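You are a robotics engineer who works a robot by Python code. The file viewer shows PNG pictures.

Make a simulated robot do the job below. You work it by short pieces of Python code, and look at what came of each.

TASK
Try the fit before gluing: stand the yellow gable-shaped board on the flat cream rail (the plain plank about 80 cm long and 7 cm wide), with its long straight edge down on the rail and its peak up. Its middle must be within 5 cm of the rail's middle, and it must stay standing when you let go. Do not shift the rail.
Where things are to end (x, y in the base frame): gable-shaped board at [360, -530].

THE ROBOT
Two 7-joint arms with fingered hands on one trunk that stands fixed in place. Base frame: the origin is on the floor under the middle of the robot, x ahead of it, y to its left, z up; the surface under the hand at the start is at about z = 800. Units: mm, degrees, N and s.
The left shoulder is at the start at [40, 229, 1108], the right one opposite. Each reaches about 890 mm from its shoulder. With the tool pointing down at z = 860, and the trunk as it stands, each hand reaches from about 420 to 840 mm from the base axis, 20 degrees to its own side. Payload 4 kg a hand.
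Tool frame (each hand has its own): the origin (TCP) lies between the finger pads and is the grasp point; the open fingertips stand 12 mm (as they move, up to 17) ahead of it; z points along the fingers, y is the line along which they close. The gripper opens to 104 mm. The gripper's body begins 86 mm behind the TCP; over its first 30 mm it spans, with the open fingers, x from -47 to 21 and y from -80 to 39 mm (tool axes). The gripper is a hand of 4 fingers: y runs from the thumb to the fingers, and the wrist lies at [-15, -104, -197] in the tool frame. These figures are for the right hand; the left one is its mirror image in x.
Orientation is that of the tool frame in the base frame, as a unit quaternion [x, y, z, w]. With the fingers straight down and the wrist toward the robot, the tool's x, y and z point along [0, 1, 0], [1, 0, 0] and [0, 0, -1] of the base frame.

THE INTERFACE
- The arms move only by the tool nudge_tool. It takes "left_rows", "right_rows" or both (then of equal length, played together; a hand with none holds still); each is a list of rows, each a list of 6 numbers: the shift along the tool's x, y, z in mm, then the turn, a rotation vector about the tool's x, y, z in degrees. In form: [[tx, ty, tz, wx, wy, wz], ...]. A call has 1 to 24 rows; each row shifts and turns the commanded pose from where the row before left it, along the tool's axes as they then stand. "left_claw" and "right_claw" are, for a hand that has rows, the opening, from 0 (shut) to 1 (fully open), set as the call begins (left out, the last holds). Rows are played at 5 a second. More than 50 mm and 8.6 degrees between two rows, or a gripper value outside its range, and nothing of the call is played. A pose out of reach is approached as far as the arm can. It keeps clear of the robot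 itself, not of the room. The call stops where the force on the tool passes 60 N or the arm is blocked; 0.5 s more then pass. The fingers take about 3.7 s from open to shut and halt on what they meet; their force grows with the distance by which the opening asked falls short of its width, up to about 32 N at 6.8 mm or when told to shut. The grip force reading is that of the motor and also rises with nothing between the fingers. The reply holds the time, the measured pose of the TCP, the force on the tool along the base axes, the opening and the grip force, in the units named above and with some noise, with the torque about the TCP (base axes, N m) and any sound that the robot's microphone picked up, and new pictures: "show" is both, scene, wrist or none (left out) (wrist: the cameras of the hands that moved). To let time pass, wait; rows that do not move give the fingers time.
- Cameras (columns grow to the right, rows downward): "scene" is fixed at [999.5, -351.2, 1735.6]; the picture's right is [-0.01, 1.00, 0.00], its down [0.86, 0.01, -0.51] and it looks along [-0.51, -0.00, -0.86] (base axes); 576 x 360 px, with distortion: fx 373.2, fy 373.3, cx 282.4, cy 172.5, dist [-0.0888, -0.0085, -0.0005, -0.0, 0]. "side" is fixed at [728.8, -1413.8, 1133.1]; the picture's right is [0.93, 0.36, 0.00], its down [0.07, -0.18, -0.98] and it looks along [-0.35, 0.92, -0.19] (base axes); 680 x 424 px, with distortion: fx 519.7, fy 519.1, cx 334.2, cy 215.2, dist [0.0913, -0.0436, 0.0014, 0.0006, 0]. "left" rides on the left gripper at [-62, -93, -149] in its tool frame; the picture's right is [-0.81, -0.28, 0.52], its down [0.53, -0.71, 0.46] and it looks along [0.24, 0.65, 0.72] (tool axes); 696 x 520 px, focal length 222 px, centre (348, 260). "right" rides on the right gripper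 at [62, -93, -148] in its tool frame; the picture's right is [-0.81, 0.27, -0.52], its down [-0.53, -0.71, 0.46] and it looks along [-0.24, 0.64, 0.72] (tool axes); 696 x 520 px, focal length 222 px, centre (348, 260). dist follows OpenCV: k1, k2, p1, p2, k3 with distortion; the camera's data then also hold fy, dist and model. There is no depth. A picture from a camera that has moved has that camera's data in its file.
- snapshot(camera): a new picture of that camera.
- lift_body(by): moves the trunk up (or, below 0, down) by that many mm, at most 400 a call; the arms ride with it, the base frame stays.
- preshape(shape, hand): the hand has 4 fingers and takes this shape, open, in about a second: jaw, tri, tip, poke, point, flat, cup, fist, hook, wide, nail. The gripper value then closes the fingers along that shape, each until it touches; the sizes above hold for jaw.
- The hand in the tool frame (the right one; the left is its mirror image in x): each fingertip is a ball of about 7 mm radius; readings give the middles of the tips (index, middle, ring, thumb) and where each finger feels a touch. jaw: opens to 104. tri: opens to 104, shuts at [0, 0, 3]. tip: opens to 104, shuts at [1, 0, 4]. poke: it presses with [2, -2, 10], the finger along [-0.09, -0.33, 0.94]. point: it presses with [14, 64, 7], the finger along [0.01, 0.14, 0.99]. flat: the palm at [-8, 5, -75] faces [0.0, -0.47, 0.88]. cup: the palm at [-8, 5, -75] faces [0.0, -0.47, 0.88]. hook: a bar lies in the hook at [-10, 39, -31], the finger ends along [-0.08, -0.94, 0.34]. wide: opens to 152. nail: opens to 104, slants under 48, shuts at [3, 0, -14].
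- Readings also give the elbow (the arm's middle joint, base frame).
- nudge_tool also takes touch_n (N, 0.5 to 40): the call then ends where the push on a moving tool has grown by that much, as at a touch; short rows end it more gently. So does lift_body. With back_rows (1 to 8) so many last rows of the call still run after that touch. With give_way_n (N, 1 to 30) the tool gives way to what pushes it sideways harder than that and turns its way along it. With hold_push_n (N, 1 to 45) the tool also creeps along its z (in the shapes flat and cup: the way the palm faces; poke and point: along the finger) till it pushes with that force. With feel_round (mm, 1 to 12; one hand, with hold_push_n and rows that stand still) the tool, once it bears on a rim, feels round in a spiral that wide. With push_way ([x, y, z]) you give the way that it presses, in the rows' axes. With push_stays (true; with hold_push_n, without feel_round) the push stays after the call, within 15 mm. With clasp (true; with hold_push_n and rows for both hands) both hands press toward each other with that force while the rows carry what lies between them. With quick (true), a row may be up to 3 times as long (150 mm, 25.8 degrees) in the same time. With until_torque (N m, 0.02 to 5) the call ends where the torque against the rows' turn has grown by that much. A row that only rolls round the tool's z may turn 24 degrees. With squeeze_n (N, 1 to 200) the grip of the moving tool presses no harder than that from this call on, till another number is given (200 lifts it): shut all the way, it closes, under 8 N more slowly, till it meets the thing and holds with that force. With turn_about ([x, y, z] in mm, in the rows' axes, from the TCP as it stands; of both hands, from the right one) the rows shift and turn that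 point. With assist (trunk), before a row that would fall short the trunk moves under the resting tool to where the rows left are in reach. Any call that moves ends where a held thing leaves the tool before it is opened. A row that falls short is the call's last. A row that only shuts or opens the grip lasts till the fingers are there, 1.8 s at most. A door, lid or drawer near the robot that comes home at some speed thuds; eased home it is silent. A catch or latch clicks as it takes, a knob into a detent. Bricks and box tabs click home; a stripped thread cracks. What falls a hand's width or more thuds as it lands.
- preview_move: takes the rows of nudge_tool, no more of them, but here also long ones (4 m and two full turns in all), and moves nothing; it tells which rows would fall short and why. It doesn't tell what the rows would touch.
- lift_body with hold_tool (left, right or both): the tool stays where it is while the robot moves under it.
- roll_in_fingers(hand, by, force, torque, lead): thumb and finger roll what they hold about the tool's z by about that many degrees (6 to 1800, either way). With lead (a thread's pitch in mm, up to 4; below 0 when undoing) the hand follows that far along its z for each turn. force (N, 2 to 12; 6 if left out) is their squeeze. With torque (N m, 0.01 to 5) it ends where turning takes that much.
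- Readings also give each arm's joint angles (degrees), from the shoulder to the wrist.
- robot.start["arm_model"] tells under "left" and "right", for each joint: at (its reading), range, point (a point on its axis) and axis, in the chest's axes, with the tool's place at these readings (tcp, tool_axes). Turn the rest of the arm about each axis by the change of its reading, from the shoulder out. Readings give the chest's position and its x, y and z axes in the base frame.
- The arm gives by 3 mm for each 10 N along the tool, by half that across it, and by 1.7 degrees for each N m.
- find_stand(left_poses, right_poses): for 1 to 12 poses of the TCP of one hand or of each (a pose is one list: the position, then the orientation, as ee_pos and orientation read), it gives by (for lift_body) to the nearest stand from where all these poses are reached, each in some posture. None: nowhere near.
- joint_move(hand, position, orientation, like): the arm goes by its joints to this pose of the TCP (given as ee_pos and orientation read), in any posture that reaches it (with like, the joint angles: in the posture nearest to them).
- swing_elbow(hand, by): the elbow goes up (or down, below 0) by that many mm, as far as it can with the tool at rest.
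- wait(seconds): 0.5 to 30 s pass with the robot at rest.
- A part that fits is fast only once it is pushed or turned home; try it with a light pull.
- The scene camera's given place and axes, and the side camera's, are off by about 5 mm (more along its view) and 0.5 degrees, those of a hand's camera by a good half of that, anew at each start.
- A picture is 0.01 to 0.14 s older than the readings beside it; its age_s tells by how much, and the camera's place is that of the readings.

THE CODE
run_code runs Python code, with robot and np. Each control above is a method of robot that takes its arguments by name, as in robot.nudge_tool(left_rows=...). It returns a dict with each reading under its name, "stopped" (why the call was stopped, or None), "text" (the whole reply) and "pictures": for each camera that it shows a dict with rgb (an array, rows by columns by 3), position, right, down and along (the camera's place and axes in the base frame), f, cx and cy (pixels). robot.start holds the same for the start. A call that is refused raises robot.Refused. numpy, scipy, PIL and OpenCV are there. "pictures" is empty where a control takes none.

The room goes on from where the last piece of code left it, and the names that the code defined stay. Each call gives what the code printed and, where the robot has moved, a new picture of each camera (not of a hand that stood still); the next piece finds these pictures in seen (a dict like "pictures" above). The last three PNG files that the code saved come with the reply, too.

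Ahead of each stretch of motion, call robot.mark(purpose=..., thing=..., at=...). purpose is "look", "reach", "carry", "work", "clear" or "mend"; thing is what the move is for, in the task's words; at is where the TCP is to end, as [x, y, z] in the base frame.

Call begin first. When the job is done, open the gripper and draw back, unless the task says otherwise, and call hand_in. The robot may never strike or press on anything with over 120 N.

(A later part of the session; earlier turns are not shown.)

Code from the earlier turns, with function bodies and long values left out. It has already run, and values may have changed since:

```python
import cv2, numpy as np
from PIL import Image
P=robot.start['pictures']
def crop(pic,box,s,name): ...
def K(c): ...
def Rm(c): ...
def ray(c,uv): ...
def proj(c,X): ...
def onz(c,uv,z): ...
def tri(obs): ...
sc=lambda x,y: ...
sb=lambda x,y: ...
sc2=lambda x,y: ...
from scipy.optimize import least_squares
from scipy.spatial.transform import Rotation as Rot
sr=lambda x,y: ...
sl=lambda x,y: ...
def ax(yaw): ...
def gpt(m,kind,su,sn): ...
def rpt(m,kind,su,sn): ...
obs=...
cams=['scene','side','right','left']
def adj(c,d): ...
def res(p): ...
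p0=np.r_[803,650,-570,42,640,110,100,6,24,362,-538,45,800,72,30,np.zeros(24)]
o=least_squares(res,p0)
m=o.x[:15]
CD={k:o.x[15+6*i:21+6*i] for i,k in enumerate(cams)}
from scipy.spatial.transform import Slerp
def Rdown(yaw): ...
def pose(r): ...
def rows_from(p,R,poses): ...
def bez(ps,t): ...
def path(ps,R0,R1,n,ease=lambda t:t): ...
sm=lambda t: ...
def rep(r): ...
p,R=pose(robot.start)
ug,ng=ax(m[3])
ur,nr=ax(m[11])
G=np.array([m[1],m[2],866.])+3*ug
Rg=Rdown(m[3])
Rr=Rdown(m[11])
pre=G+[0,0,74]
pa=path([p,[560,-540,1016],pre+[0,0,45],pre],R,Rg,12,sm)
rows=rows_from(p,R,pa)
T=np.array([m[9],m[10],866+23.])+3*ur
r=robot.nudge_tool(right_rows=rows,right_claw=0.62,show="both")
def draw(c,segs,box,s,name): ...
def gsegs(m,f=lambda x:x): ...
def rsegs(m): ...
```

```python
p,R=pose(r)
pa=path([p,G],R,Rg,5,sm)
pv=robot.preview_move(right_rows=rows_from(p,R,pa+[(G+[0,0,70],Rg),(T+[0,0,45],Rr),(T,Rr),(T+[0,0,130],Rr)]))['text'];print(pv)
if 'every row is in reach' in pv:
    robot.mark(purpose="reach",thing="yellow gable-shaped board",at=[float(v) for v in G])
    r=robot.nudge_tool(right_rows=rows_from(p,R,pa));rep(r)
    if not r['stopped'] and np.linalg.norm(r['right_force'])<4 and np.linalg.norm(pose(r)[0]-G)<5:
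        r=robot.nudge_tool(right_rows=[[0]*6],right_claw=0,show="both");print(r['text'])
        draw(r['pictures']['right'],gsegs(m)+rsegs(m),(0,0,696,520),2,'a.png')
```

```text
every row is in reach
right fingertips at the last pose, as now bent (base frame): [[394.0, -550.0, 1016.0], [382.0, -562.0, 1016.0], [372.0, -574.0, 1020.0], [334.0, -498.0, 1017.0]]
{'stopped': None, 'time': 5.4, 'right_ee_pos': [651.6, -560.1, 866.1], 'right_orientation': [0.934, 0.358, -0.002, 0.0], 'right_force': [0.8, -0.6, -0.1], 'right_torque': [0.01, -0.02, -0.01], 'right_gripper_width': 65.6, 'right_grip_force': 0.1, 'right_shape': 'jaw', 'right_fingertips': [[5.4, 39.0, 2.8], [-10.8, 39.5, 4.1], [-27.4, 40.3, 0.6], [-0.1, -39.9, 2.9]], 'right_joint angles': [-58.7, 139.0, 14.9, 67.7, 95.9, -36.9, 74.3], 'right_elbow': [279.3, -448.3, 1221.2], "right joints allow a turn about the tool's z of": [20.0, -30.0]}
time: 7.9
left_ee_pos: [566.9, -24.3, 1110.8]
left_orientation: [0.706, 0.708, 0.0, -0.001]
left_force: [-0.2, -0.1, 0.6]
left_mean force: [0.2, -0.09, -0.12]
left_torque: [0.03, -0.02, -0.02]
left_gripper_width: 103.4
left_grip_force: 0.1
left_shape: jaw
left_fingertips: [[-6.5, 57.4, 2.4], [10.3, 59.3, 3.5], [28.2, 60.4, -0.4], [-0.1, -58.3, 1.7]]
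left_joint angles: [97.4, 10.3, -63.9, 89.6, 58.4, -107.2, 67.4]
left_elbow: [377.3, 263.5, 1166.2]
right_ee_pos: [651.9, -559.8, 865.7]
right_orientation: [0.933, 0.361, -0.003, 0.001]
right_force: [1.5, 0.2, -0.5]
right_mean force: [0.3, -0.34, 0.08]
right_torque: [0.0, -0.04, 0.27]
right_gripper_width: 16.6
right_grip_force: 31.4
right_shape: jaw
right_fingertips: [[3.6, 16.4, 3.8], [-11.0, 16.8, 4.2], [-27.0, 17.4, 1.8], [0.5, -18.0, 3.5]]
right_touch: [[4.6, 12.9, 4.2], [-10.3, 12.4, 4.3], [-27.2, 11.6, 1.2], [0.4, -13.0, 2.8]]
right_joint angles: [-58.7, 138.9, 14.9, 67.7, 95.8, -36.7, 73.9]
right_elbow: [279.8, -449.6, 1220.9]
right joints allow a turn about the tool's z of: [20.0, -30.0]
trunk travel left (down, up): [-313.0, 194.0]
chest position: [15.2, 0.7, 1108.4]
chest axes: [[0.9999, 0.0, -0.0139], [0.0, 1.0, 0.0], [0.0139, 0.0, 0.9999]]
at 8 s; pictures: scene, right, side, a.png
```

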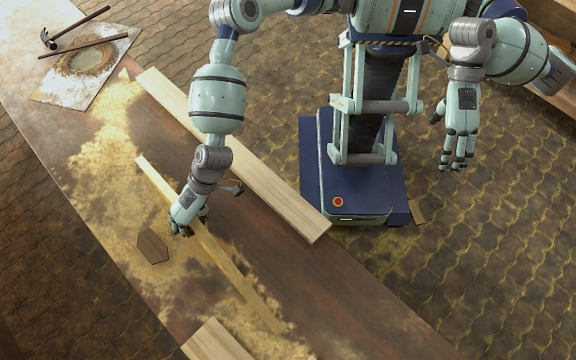

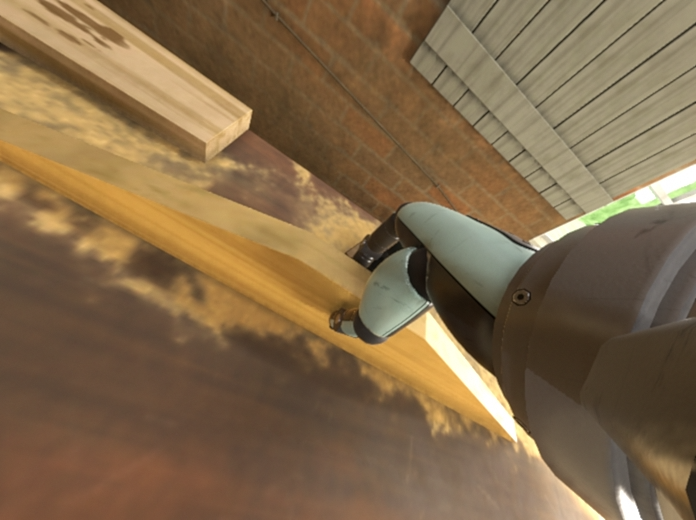

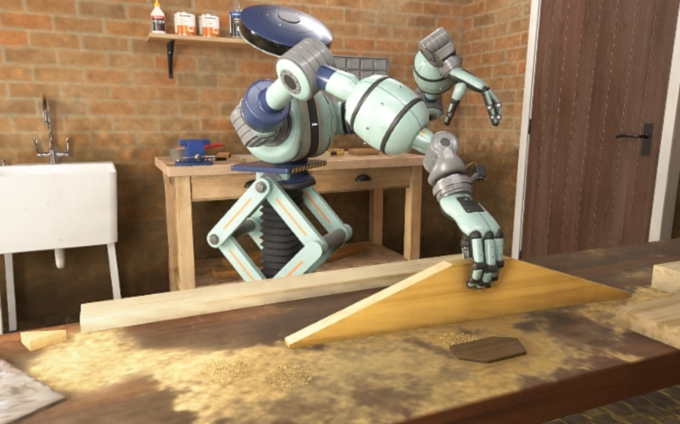

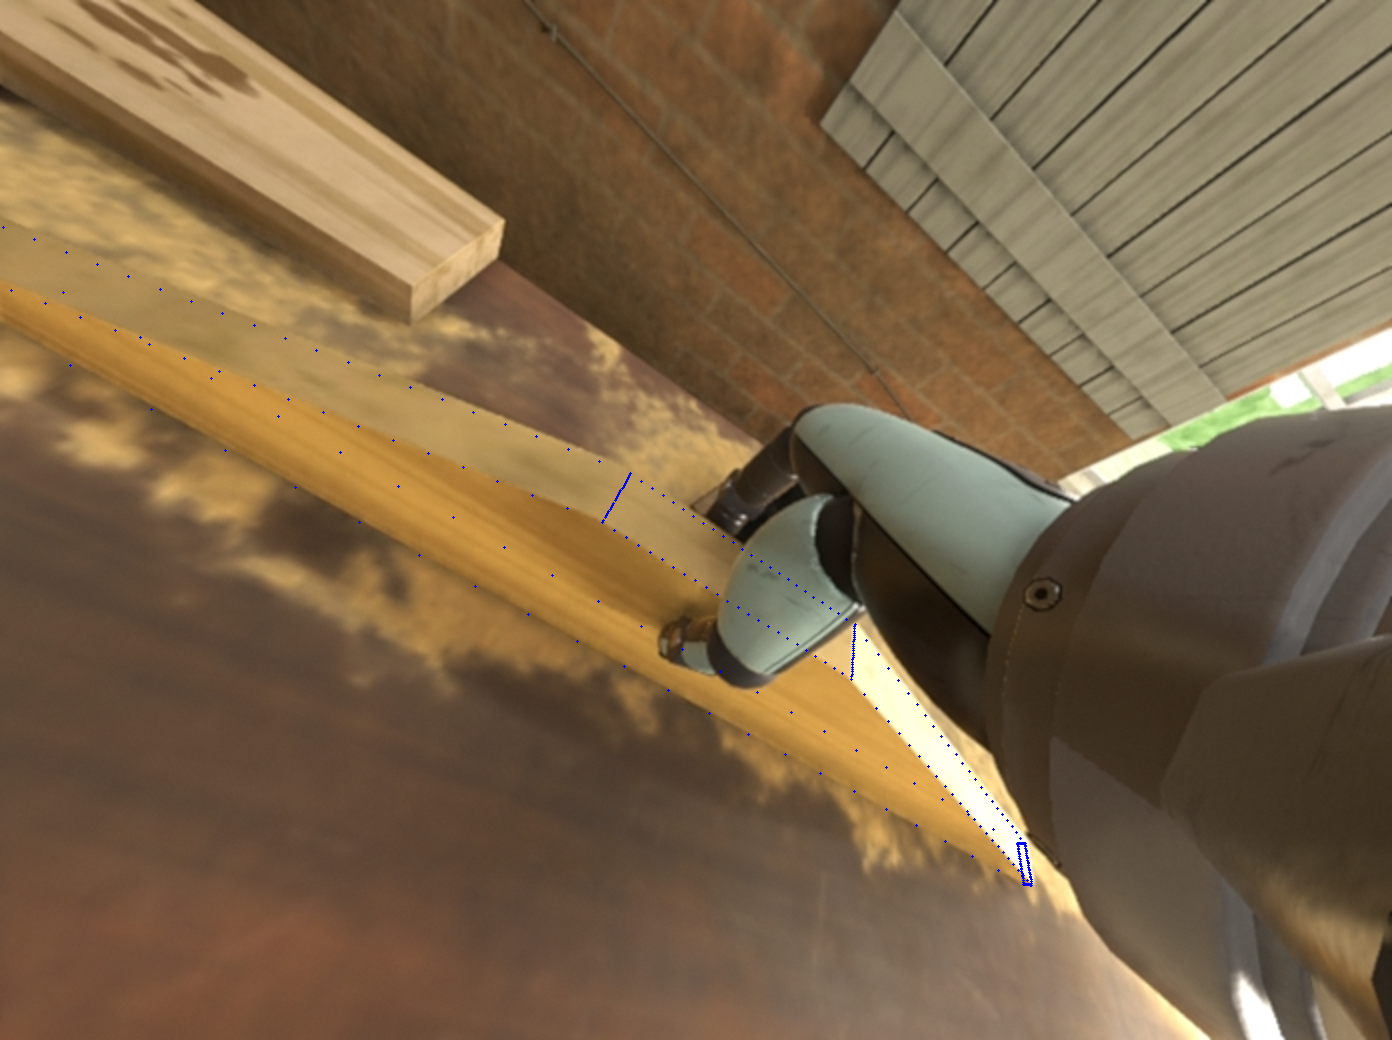

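```python
pg,Rgr=pose(r)
p,R=pose(r)
L1=G+[0,0,62]+0.08*(T-G)*[1,1,0]
pa=path([p,G+[0,0,45],L1],R,R,7,sm)
robot.mark(purpose="carry",thing="yellow gable-shaped board",at=[float(v) for v in T])
r=robot.nudge_tool(right_rows=rows_from(p,R,pa),show="both");rep(r)
def held(r):
    p,R=pose(r);return lambda x:p+(R*Rgr.inv()).apply(x-pg)
def snap(k):
    s=robot.snapshot(camera=k);return s['pictures'][k]
draw(r['pictures']['right'],gsegs(m,held(r))+rsegs(m),(0,0,696,520),2,'a.png')
draw(adj(snap('side'),CD['side']),gsegs(m,held(r)),(230,190,660,380),3,'b.png')
draw(adj(snap('scene'),CD['scene']),gsegs(m,held(r)),(100,40,360,360),3,'c.png')
```

```text
{'stopped': None, 'time': 10.3, 'right_ee_pos': [631.4, -558.2, 928.8], 'right_orientation': [0.934, 0.357, -0.004, 0.0], 'right_force': [-0.1, 0.5, -4.9], 'right_torque': [-0.01, -0.03, -0.01], 'right_gripper_width': 14.6, 'right_grip_force': 31.7, 'right_shape': 'jaw', 'right_fingertips': [[5.3, 16.8, 4.3], [-9.7, 16.1, 4.5], [-28.2, 15.0, 0.3], [0.4, -17.3, 2.5]], 'right_touch': [[5.0, 12.5, 4.0], [-9.4, 11.4, 5.4], [-27.6, 9.8, 0.1], [1.4, -14.1, 2.9]], 'right_joint angles': [-47.4, 134.9, 15.7, 75.2, 92.6, -44.4, 72.8], 'right_elbow': [245.0, -466.7, 1255.1], "right joints allow a turn about the tool's z of": [40.0, -70.0]}
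at 10 s; pictures: scene, right, side, a.png, b.png, c.png
```

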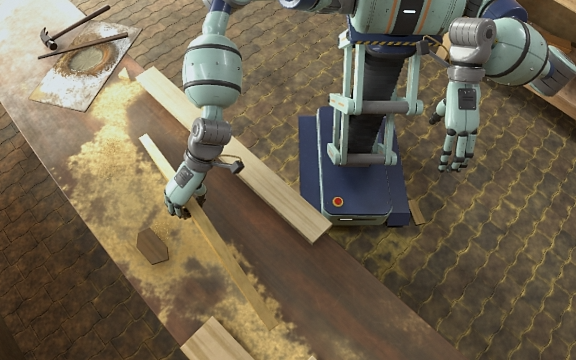

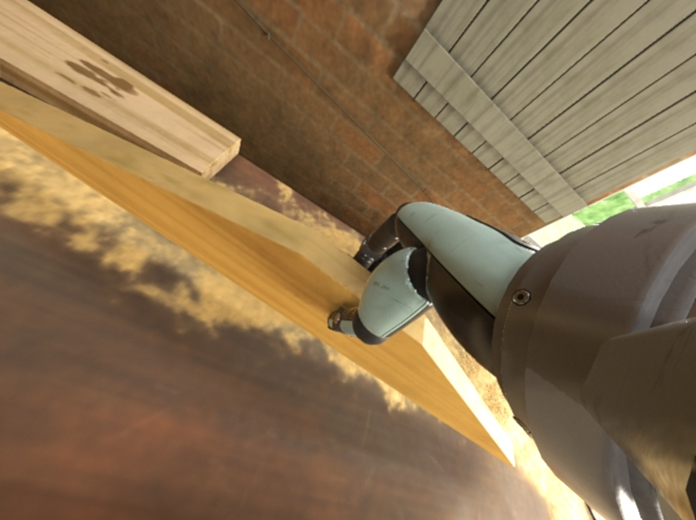

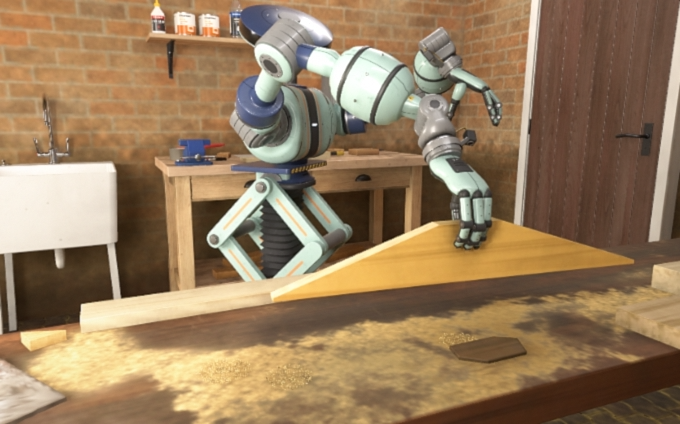

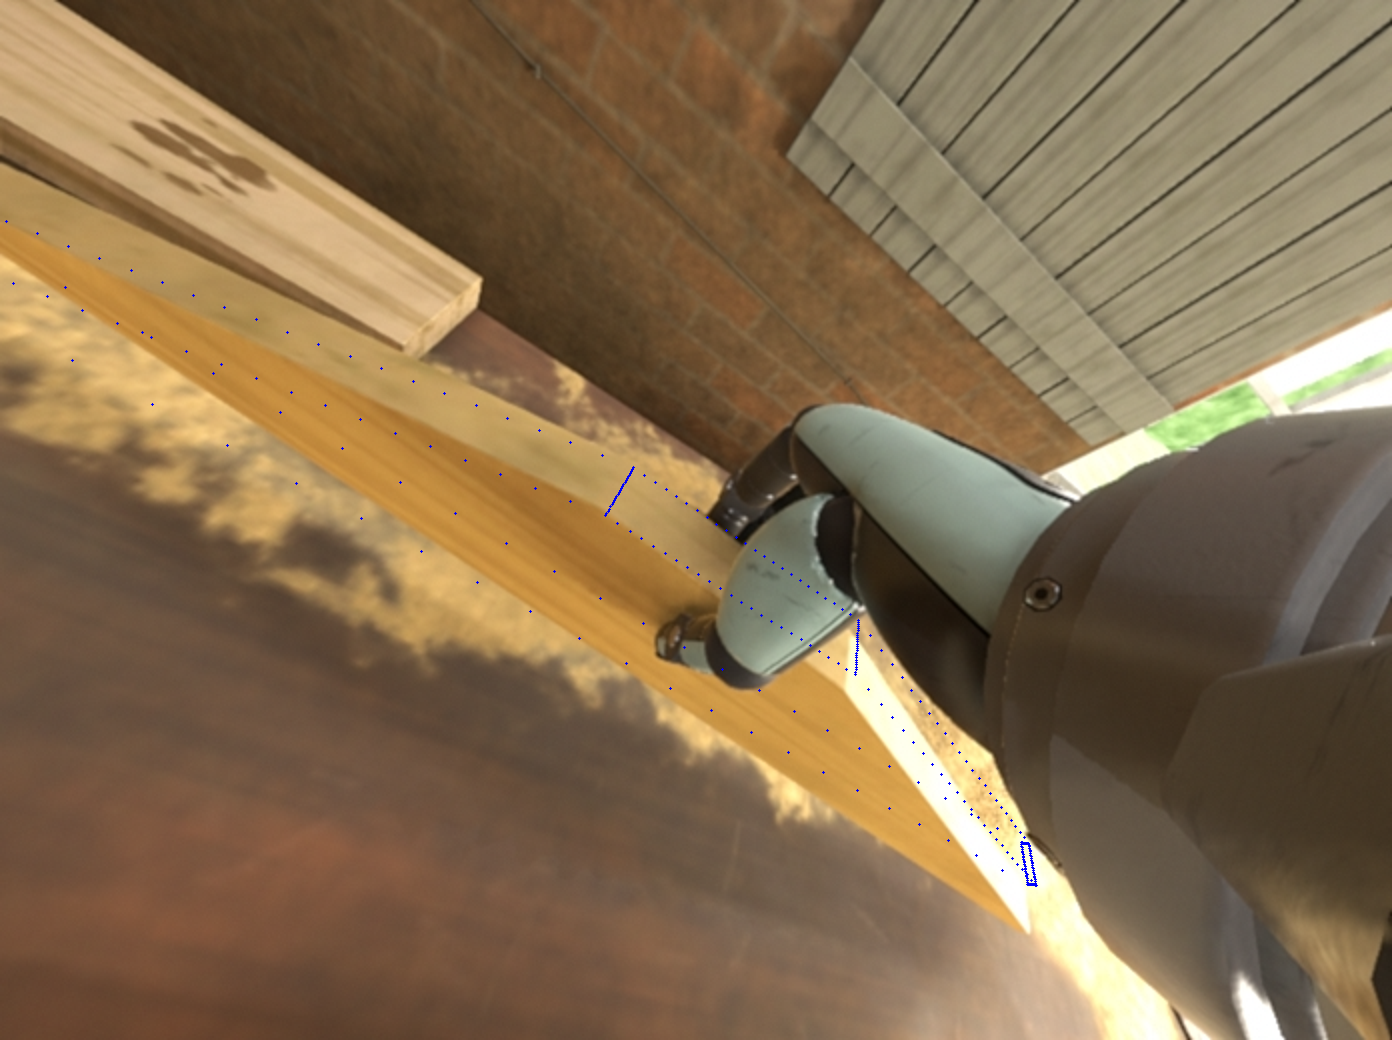

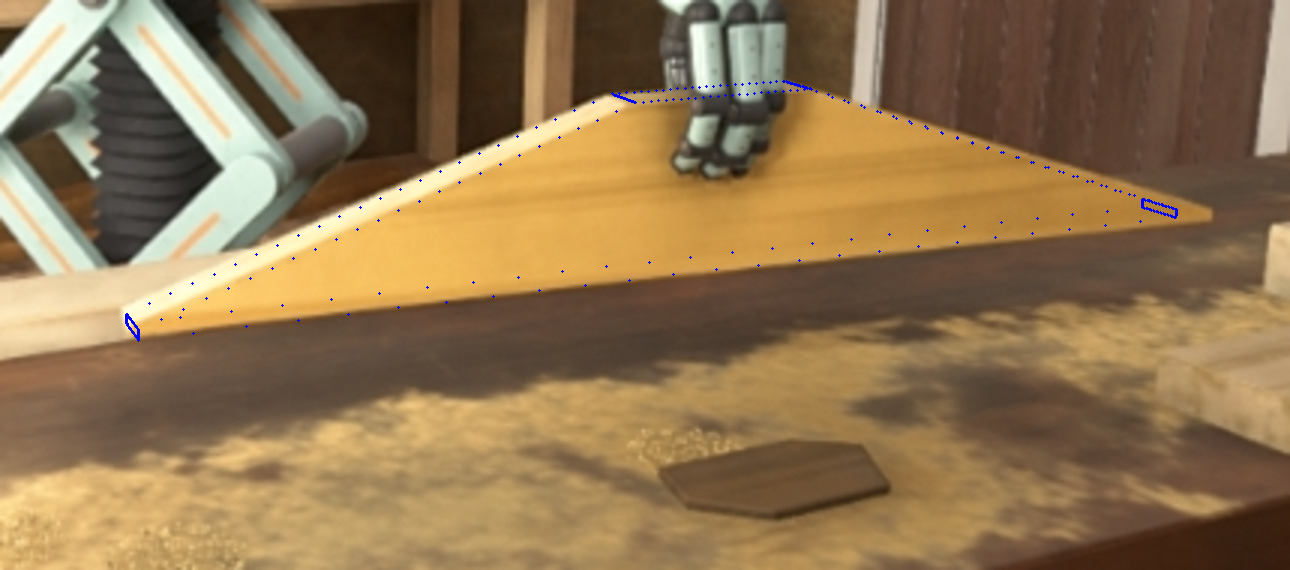

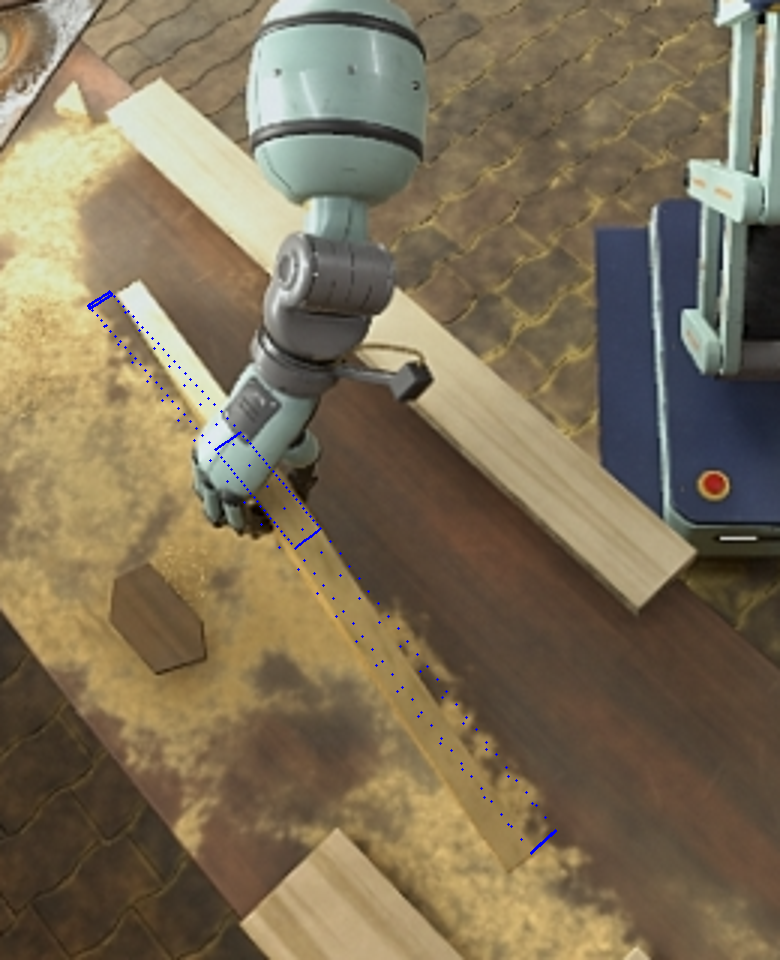

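```python
def gl(kind,su,sn): # board frame: x=u, y=-n, z up, origin bottom middle
    L,Lt,H,h,Tk=m[4:9];l,z={'bot':(L,0),'tip':(L,h),'top':(Lt,H)}[kind];return np.array([su*l/2,-sn*Tk/2,z])
def bw(q,x): return q[:3]+Rot.from_euler('ZYX',q[3:6],degrees=True).apply(x)
def fitb(pts,lines,q0):
    def f(q):
        o=[]
        for c,k,uv in pts:o+=list(proj(c,bw(q,gl(*k)))[0]-uv)
        for c,k1,k2,uv in lines:
            oo,v=ray(c,uv);n=np.cross(bw(q,gl(*k1))-oo,bw(q,gl(*k2))-oo);o.append(c['f']*v@n/np.linalg.norm(n))
        return np.array(o)
    s=least_squares(f,q0);print('res',s.fun);print('sd',.6*np.sqrt(np.diag(np.linalg.inv(s.jac.T@s.jac))));return s.x
Sc,Dc=adj(P['scene'],CD['scene']),adj(P['side'],CD['side']);Hc=r['pictures']['right']
a_=lambda x,y:(x/2-.5,y/2-.5);b_=lambda x,y:(230+x/3-.5,190+y/3-.5);c_=lambda x,y:(100+x/3-.5,40+y/3-.5)
pts=[(Sc,('tip',-1,-1),c_(138,279)),(Sc,('tip',-1,1),c_(117,293)),(Sc,('tip',1,1),c_(510,873)),
(Dc,('tip',-1,-1),b_(122,308)),(Dc,('bot',-1,1),b_(135,338)),(Dc,('tip',1,1),b_(1212,209)),(Dc,('bot',1,1),b_(1212,220)),(Dc,('top',-1,-1),b_(607,94)),(Dc,('top',-1,1),b_(630,103)),
(Hc,('tip',-1,-1),a_(1029,932)),(Hc,('top',-1,-1),a_(846,688))]
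lines=[(Hc,('bot',-1,-1),('bot',1,-1),a_(0,252)),(Hc,('bot',-1,-1),('bot',1,-1),a_(560,622)),(Hc,('top',1,-1),('tip',1,-1),a_(370,403)),(Hc,('top',1,1),('tip',1,1),a_(400,352))]
q=fitb(pts,lines,np.array([630,-560,862,37,0,0.]));print(q)
p,R=pose(r);Rb=Rot.from_euler('ZYX',q[3:6],degrees=True)
print(R.inv().apply(q[:3]-p))
def qsegs(q):
    u,n=ax(m[3]);o=np.array([m[1],m[2],m[0]])
    return gsegs(m,lambda x:bw(q,np.array([(x-o)@u,-(x-o)@n,(x-o)[2]])))
draw(Hc,qsegs(q),(0,0,696,520),2,'a.png')
```

```text
res [-0.1  1.8 -0.5  1.1 -0.5  0.2  0.6  0.3 -1.  -1.3  0.2  0.7 -0.  -0.2
  0.7  0.2 -0.1  0.   0.  -0.3  0.3  1.   0.6  1.1 -1.8  0.5]
sd [0.3 0.4 0.3 0.1 0.1 0.3]
[ 631.8 -557.6  862.6   37.2   -0.9   -0.4]
[ 1.2  0.  66.2]
at 10 s; pictures: a.png
```

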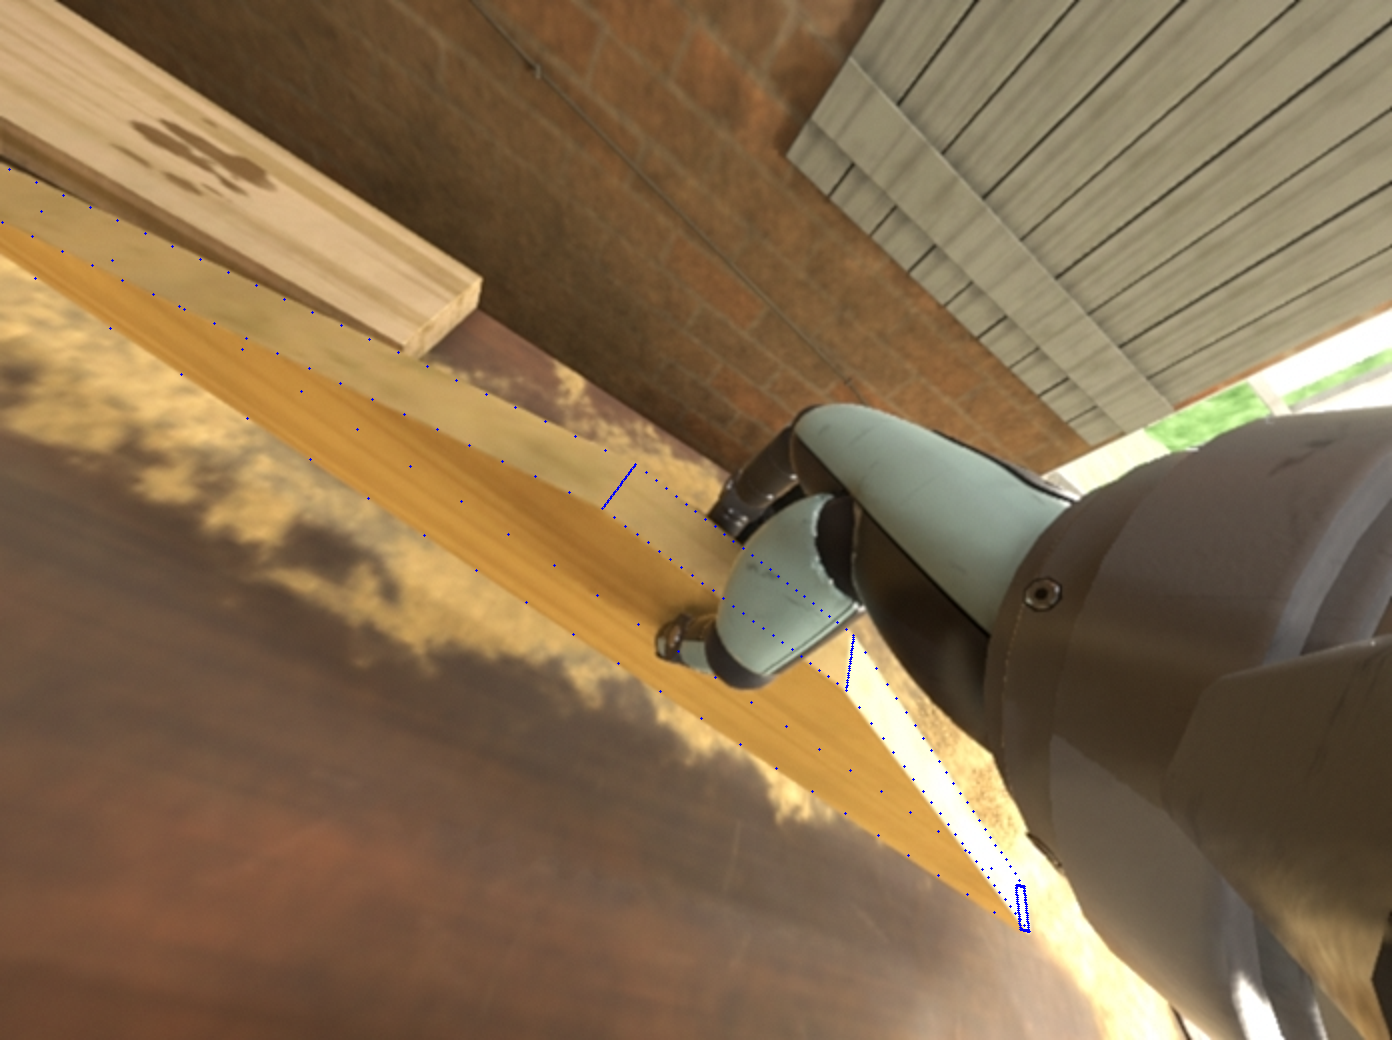

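```python
p,R=pose(r)
tb=R.inv().apply(q[:3]-p);Rtb=R.inv()*Rb
zr=m[0]+m[14]
Rt=Rot.from_euler('ZYX',[m[11],0,0],degrees=True)*Rtb.inv()
T=np.array([m[9],m[10],zr])-Rt.apply(tb);print(T)
H1=T+[0,0,15]
pa=path([p,p+(T-p)*[.4,.4,0]+[0,0,12],T+[0,0,55],H1],R,Rt,16,sm)
rows=rows_from(p,R,pa)
pv=robot.preview_move(right_rows=rows_from(p,R,pa+[(T-[0,0,5],Rt),(T+[0,0,120],Rt)]))['text'];print(pv)
def qnow(r):
    p,R=pose(r);return np.r_[p+R.apply(tb),(R*Rtb).as_euler('ZYX',degrees=True)]
def views(q):
    draw(snap('right'),qsegs(q)+rsegs(m),(0,0,696,520),2,'a.png')
    draw(adj(snap('side'),CD['side']),qsegs(q)+rsegs(m),(60,190,520,360),3,'b.png')
    draw(adj(snap('scene'),CD['scene']),qsegs(q)+rsegs(m),(110,40,360,270),4,'c.png')
if 'every row is in reach' in pv:
    robot.mark(purpose="carry",thing="yellow gable-shaped board",at=[float(v) for v in T])
    r=robot.nudge_tool(right_rows=rows);rep(r)
    print(qnow(r));views(qnow(r))
```

```text
[ 360.9 -529.9  888.5]
every row is in reach
right fingertips at the last pose, as now bent (base frame): [[377.0, -537.0, 1002.0], [366.0, -548.0, 1002.0], [354.0, -561.0, 1007.0], [347.0, -518.0, 1004.0]]
{'stopped': None, 'time': 13.9, 'right_ee_pos': [360.6, -529.4, 902.9], 'right_orientation': [0.906, 0.422, -0.01, -0.001], 'right_force': [0.9, -0.6, -5.6], 'right_torque': [0.02, -0.03, 0.03], 'right_gripper_width': 15.1, 'right_grip_force': 32.0, 'right_shape': 'jaw', 'right_fingertips': [[4.0, 16.0, 3.7], [-12.6, 16.1, 3.9], [-28.2, 15.0, 0.3], [-0.8, -18.2, 3.2]], 'right_touch': [[5.9, 11.9, 4.3], [-13.3, 11.0, 3.8], [-27.2, 10.9, 0.6], [-0.5, -13.6, 3.0]], 'right_joint angles': [15.1, 127.2, -42.4, 131.4, 55.9, -40.8, 93.1], 'right_elbow': [9.7, -517.3, 1298.3], "right joints allow a turn about the tool's z of": [150.0, -360.0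]}
[ 360.1 -529.   836.7   45.3   -0.4   -0. ]
at 14 s; pictures: scene, right, side, a.png, b.png, c.png
```

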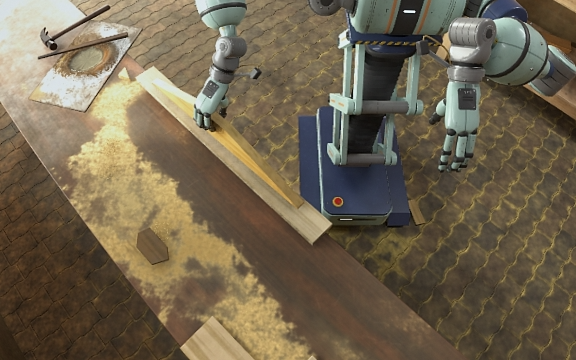

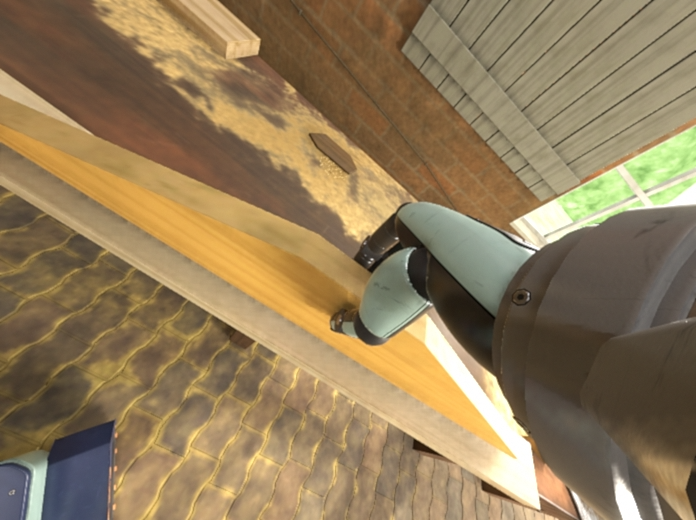

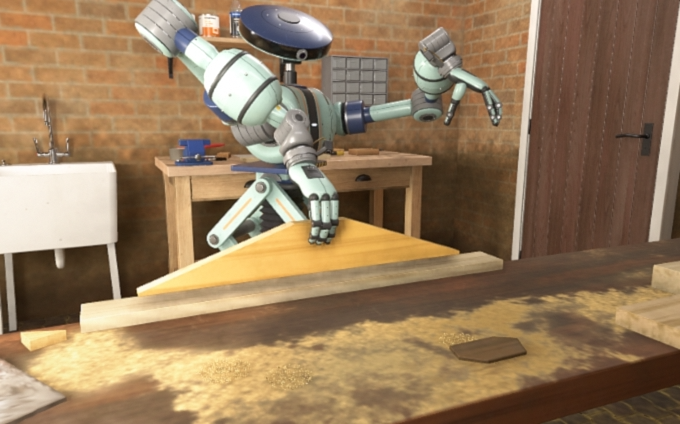

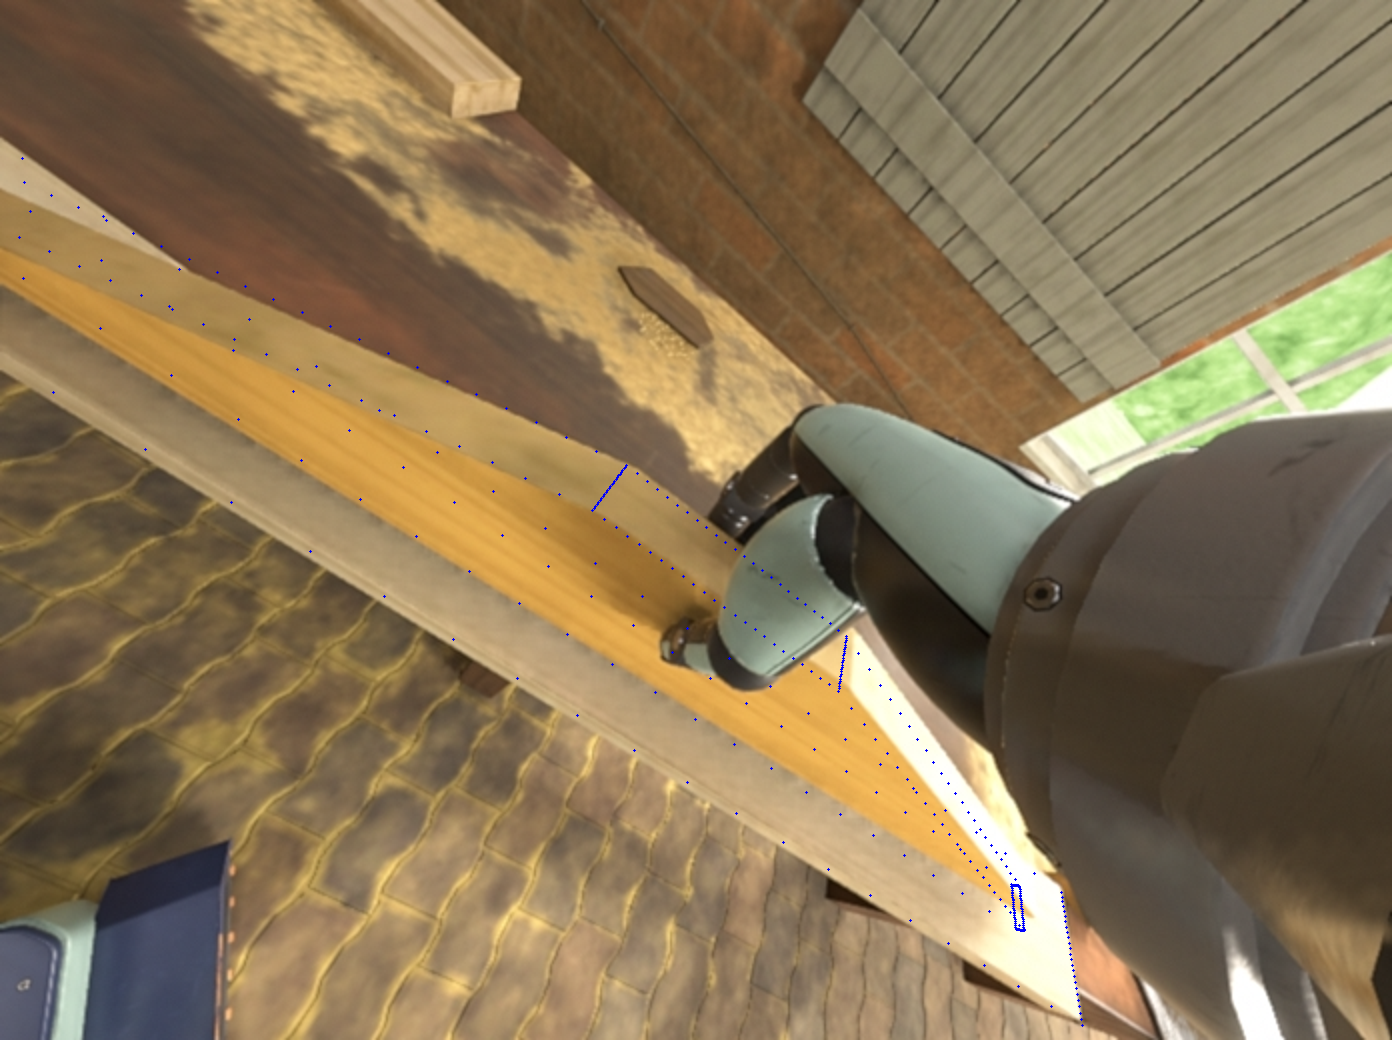

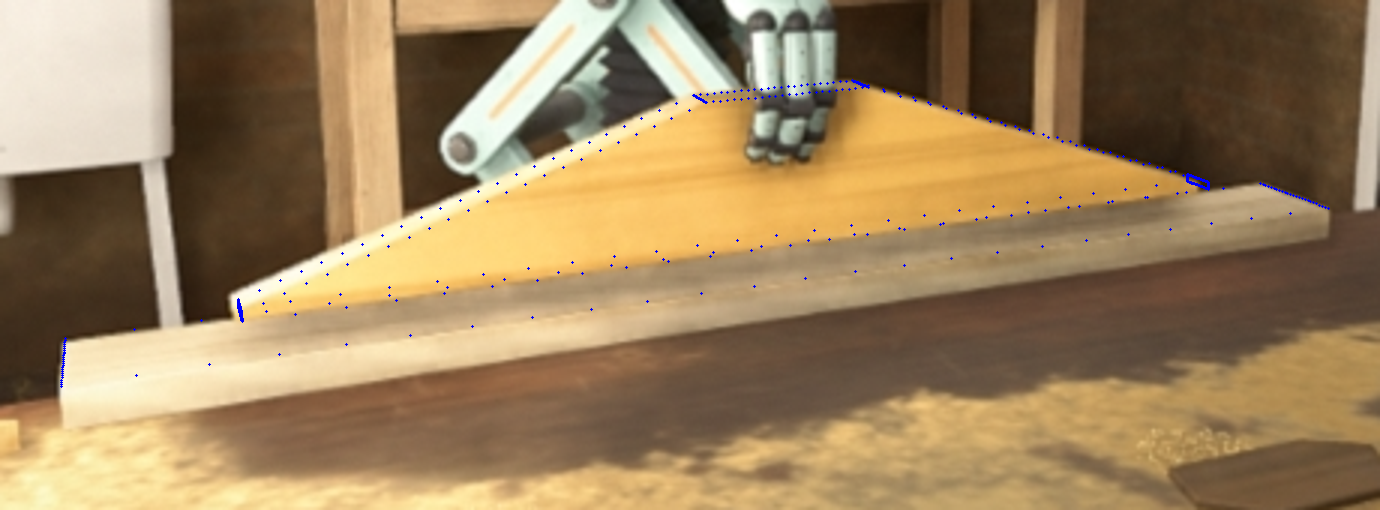

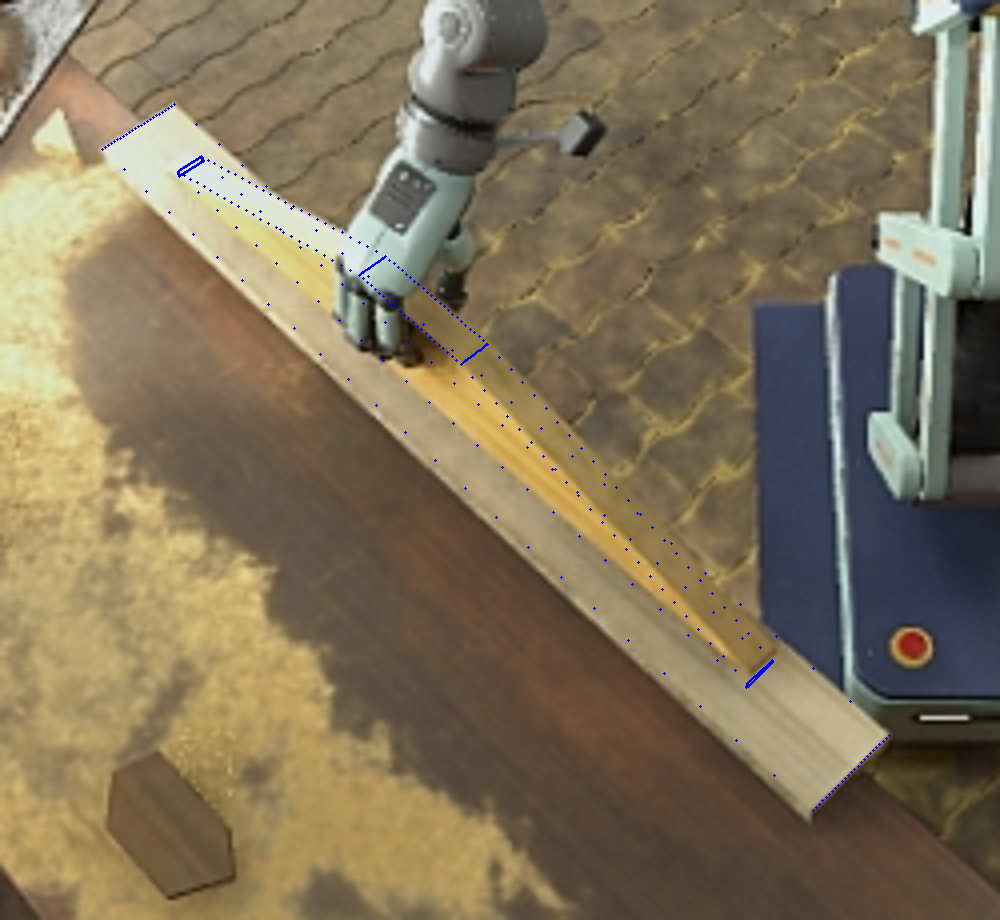

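```python
p,R=pose(r)
Rt2=Rot.from_euler('z',-0.7,degrees=True)*Rt
T2=T+2*ur+1*nr
pa=path([p,T2+[0,0,5]],R,Rt2,3)+[(T2+[0,0,5-1.5*i],Rt2) for i in range(1,9)]
robot.mark(purpose="carry",thing="yellow gable-shaped board",at=[float(v) for v in T2])
r=robot.nudge_tool(right_rows=rows_from(p,R,pa),touch_n=5.5);print(r['text'])
print(qnow(r));views(np.array([m[9],m[10],zr,m[11],0,0]))
```

```text
time: 16.3
left_ee_pos: [566.9, -23.8, 1110.8]
left_orientation: [0.706, 0.708, 0.0, -0.001]
left_force: [-0.5, -0.1, -0.7]
left_torque: [0.0, 0.02, -0.01]
left_gripper_width: 103.4
left_grip_force: 0.1
left_shape: jaw
left_fingertips: [[-6.5, 57.4, 2.4], [10.3, 59.3, 3.5], [28.2, 60.4, -0.4], [-0.1, -58.3, 1.7]]
left_joint angles: [97.4, 10.4, -63.9, 89.6, 58.4, -107.2, 67.3]
left_elbow: [378.7, 264.1, 1165.5]
right_ee_pos: [363.1, -529.2, 887.9]
right_orientation: [0.911, 0.413, -0.012, -0.001]
right_force: [-0.6, -0.2, -3.3]
right_torque: [-0.03, -0.01, 0.01]
right_gripper_width: 15.6
right_grip_force: 32.4
right_shape: jaw
right_fingertips: [[5.3, 16.4, 4.6], [-9.7, 15.9, 3.4], [-28.0, 14.9, 1.2], [-0.8, -19.2, 2.8]]
right_touch: [[4.6, 11.6, 4.1], [-9.6, 10.3, 4.1], [-28.2, 11.0, 0.6], [-2.0, -14.0, 3.0]]
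right_joint angles: [13.9, 124.2, -42.1, 131.2, 52.6, -43.6, 96.0]
right_elbow: [21.6, -524.9, 1283.8]
right joints allow a turn about the tool's z of: [150.0, -360.0]
trunk travel left (down, up): [-313.0, 194.0]
chest position: [15.5, -0.0, 1107.1]
chest axes: [[0.9999, 0.0, -0.0134], [0.0, 1.0, 0.0002], [0.0134, -0.0002, 0.9999]]
stopped in row 10 (right hand): the force on the tool changed by as much as was asked; the commanded pose now lies on the row's line, as far along as the tool got
[ 362.4 -528.9  821.7   44.1   -0.1    0. ]
at 16 s; pictures: scene, right, side, a.png, b.png, c.png
```

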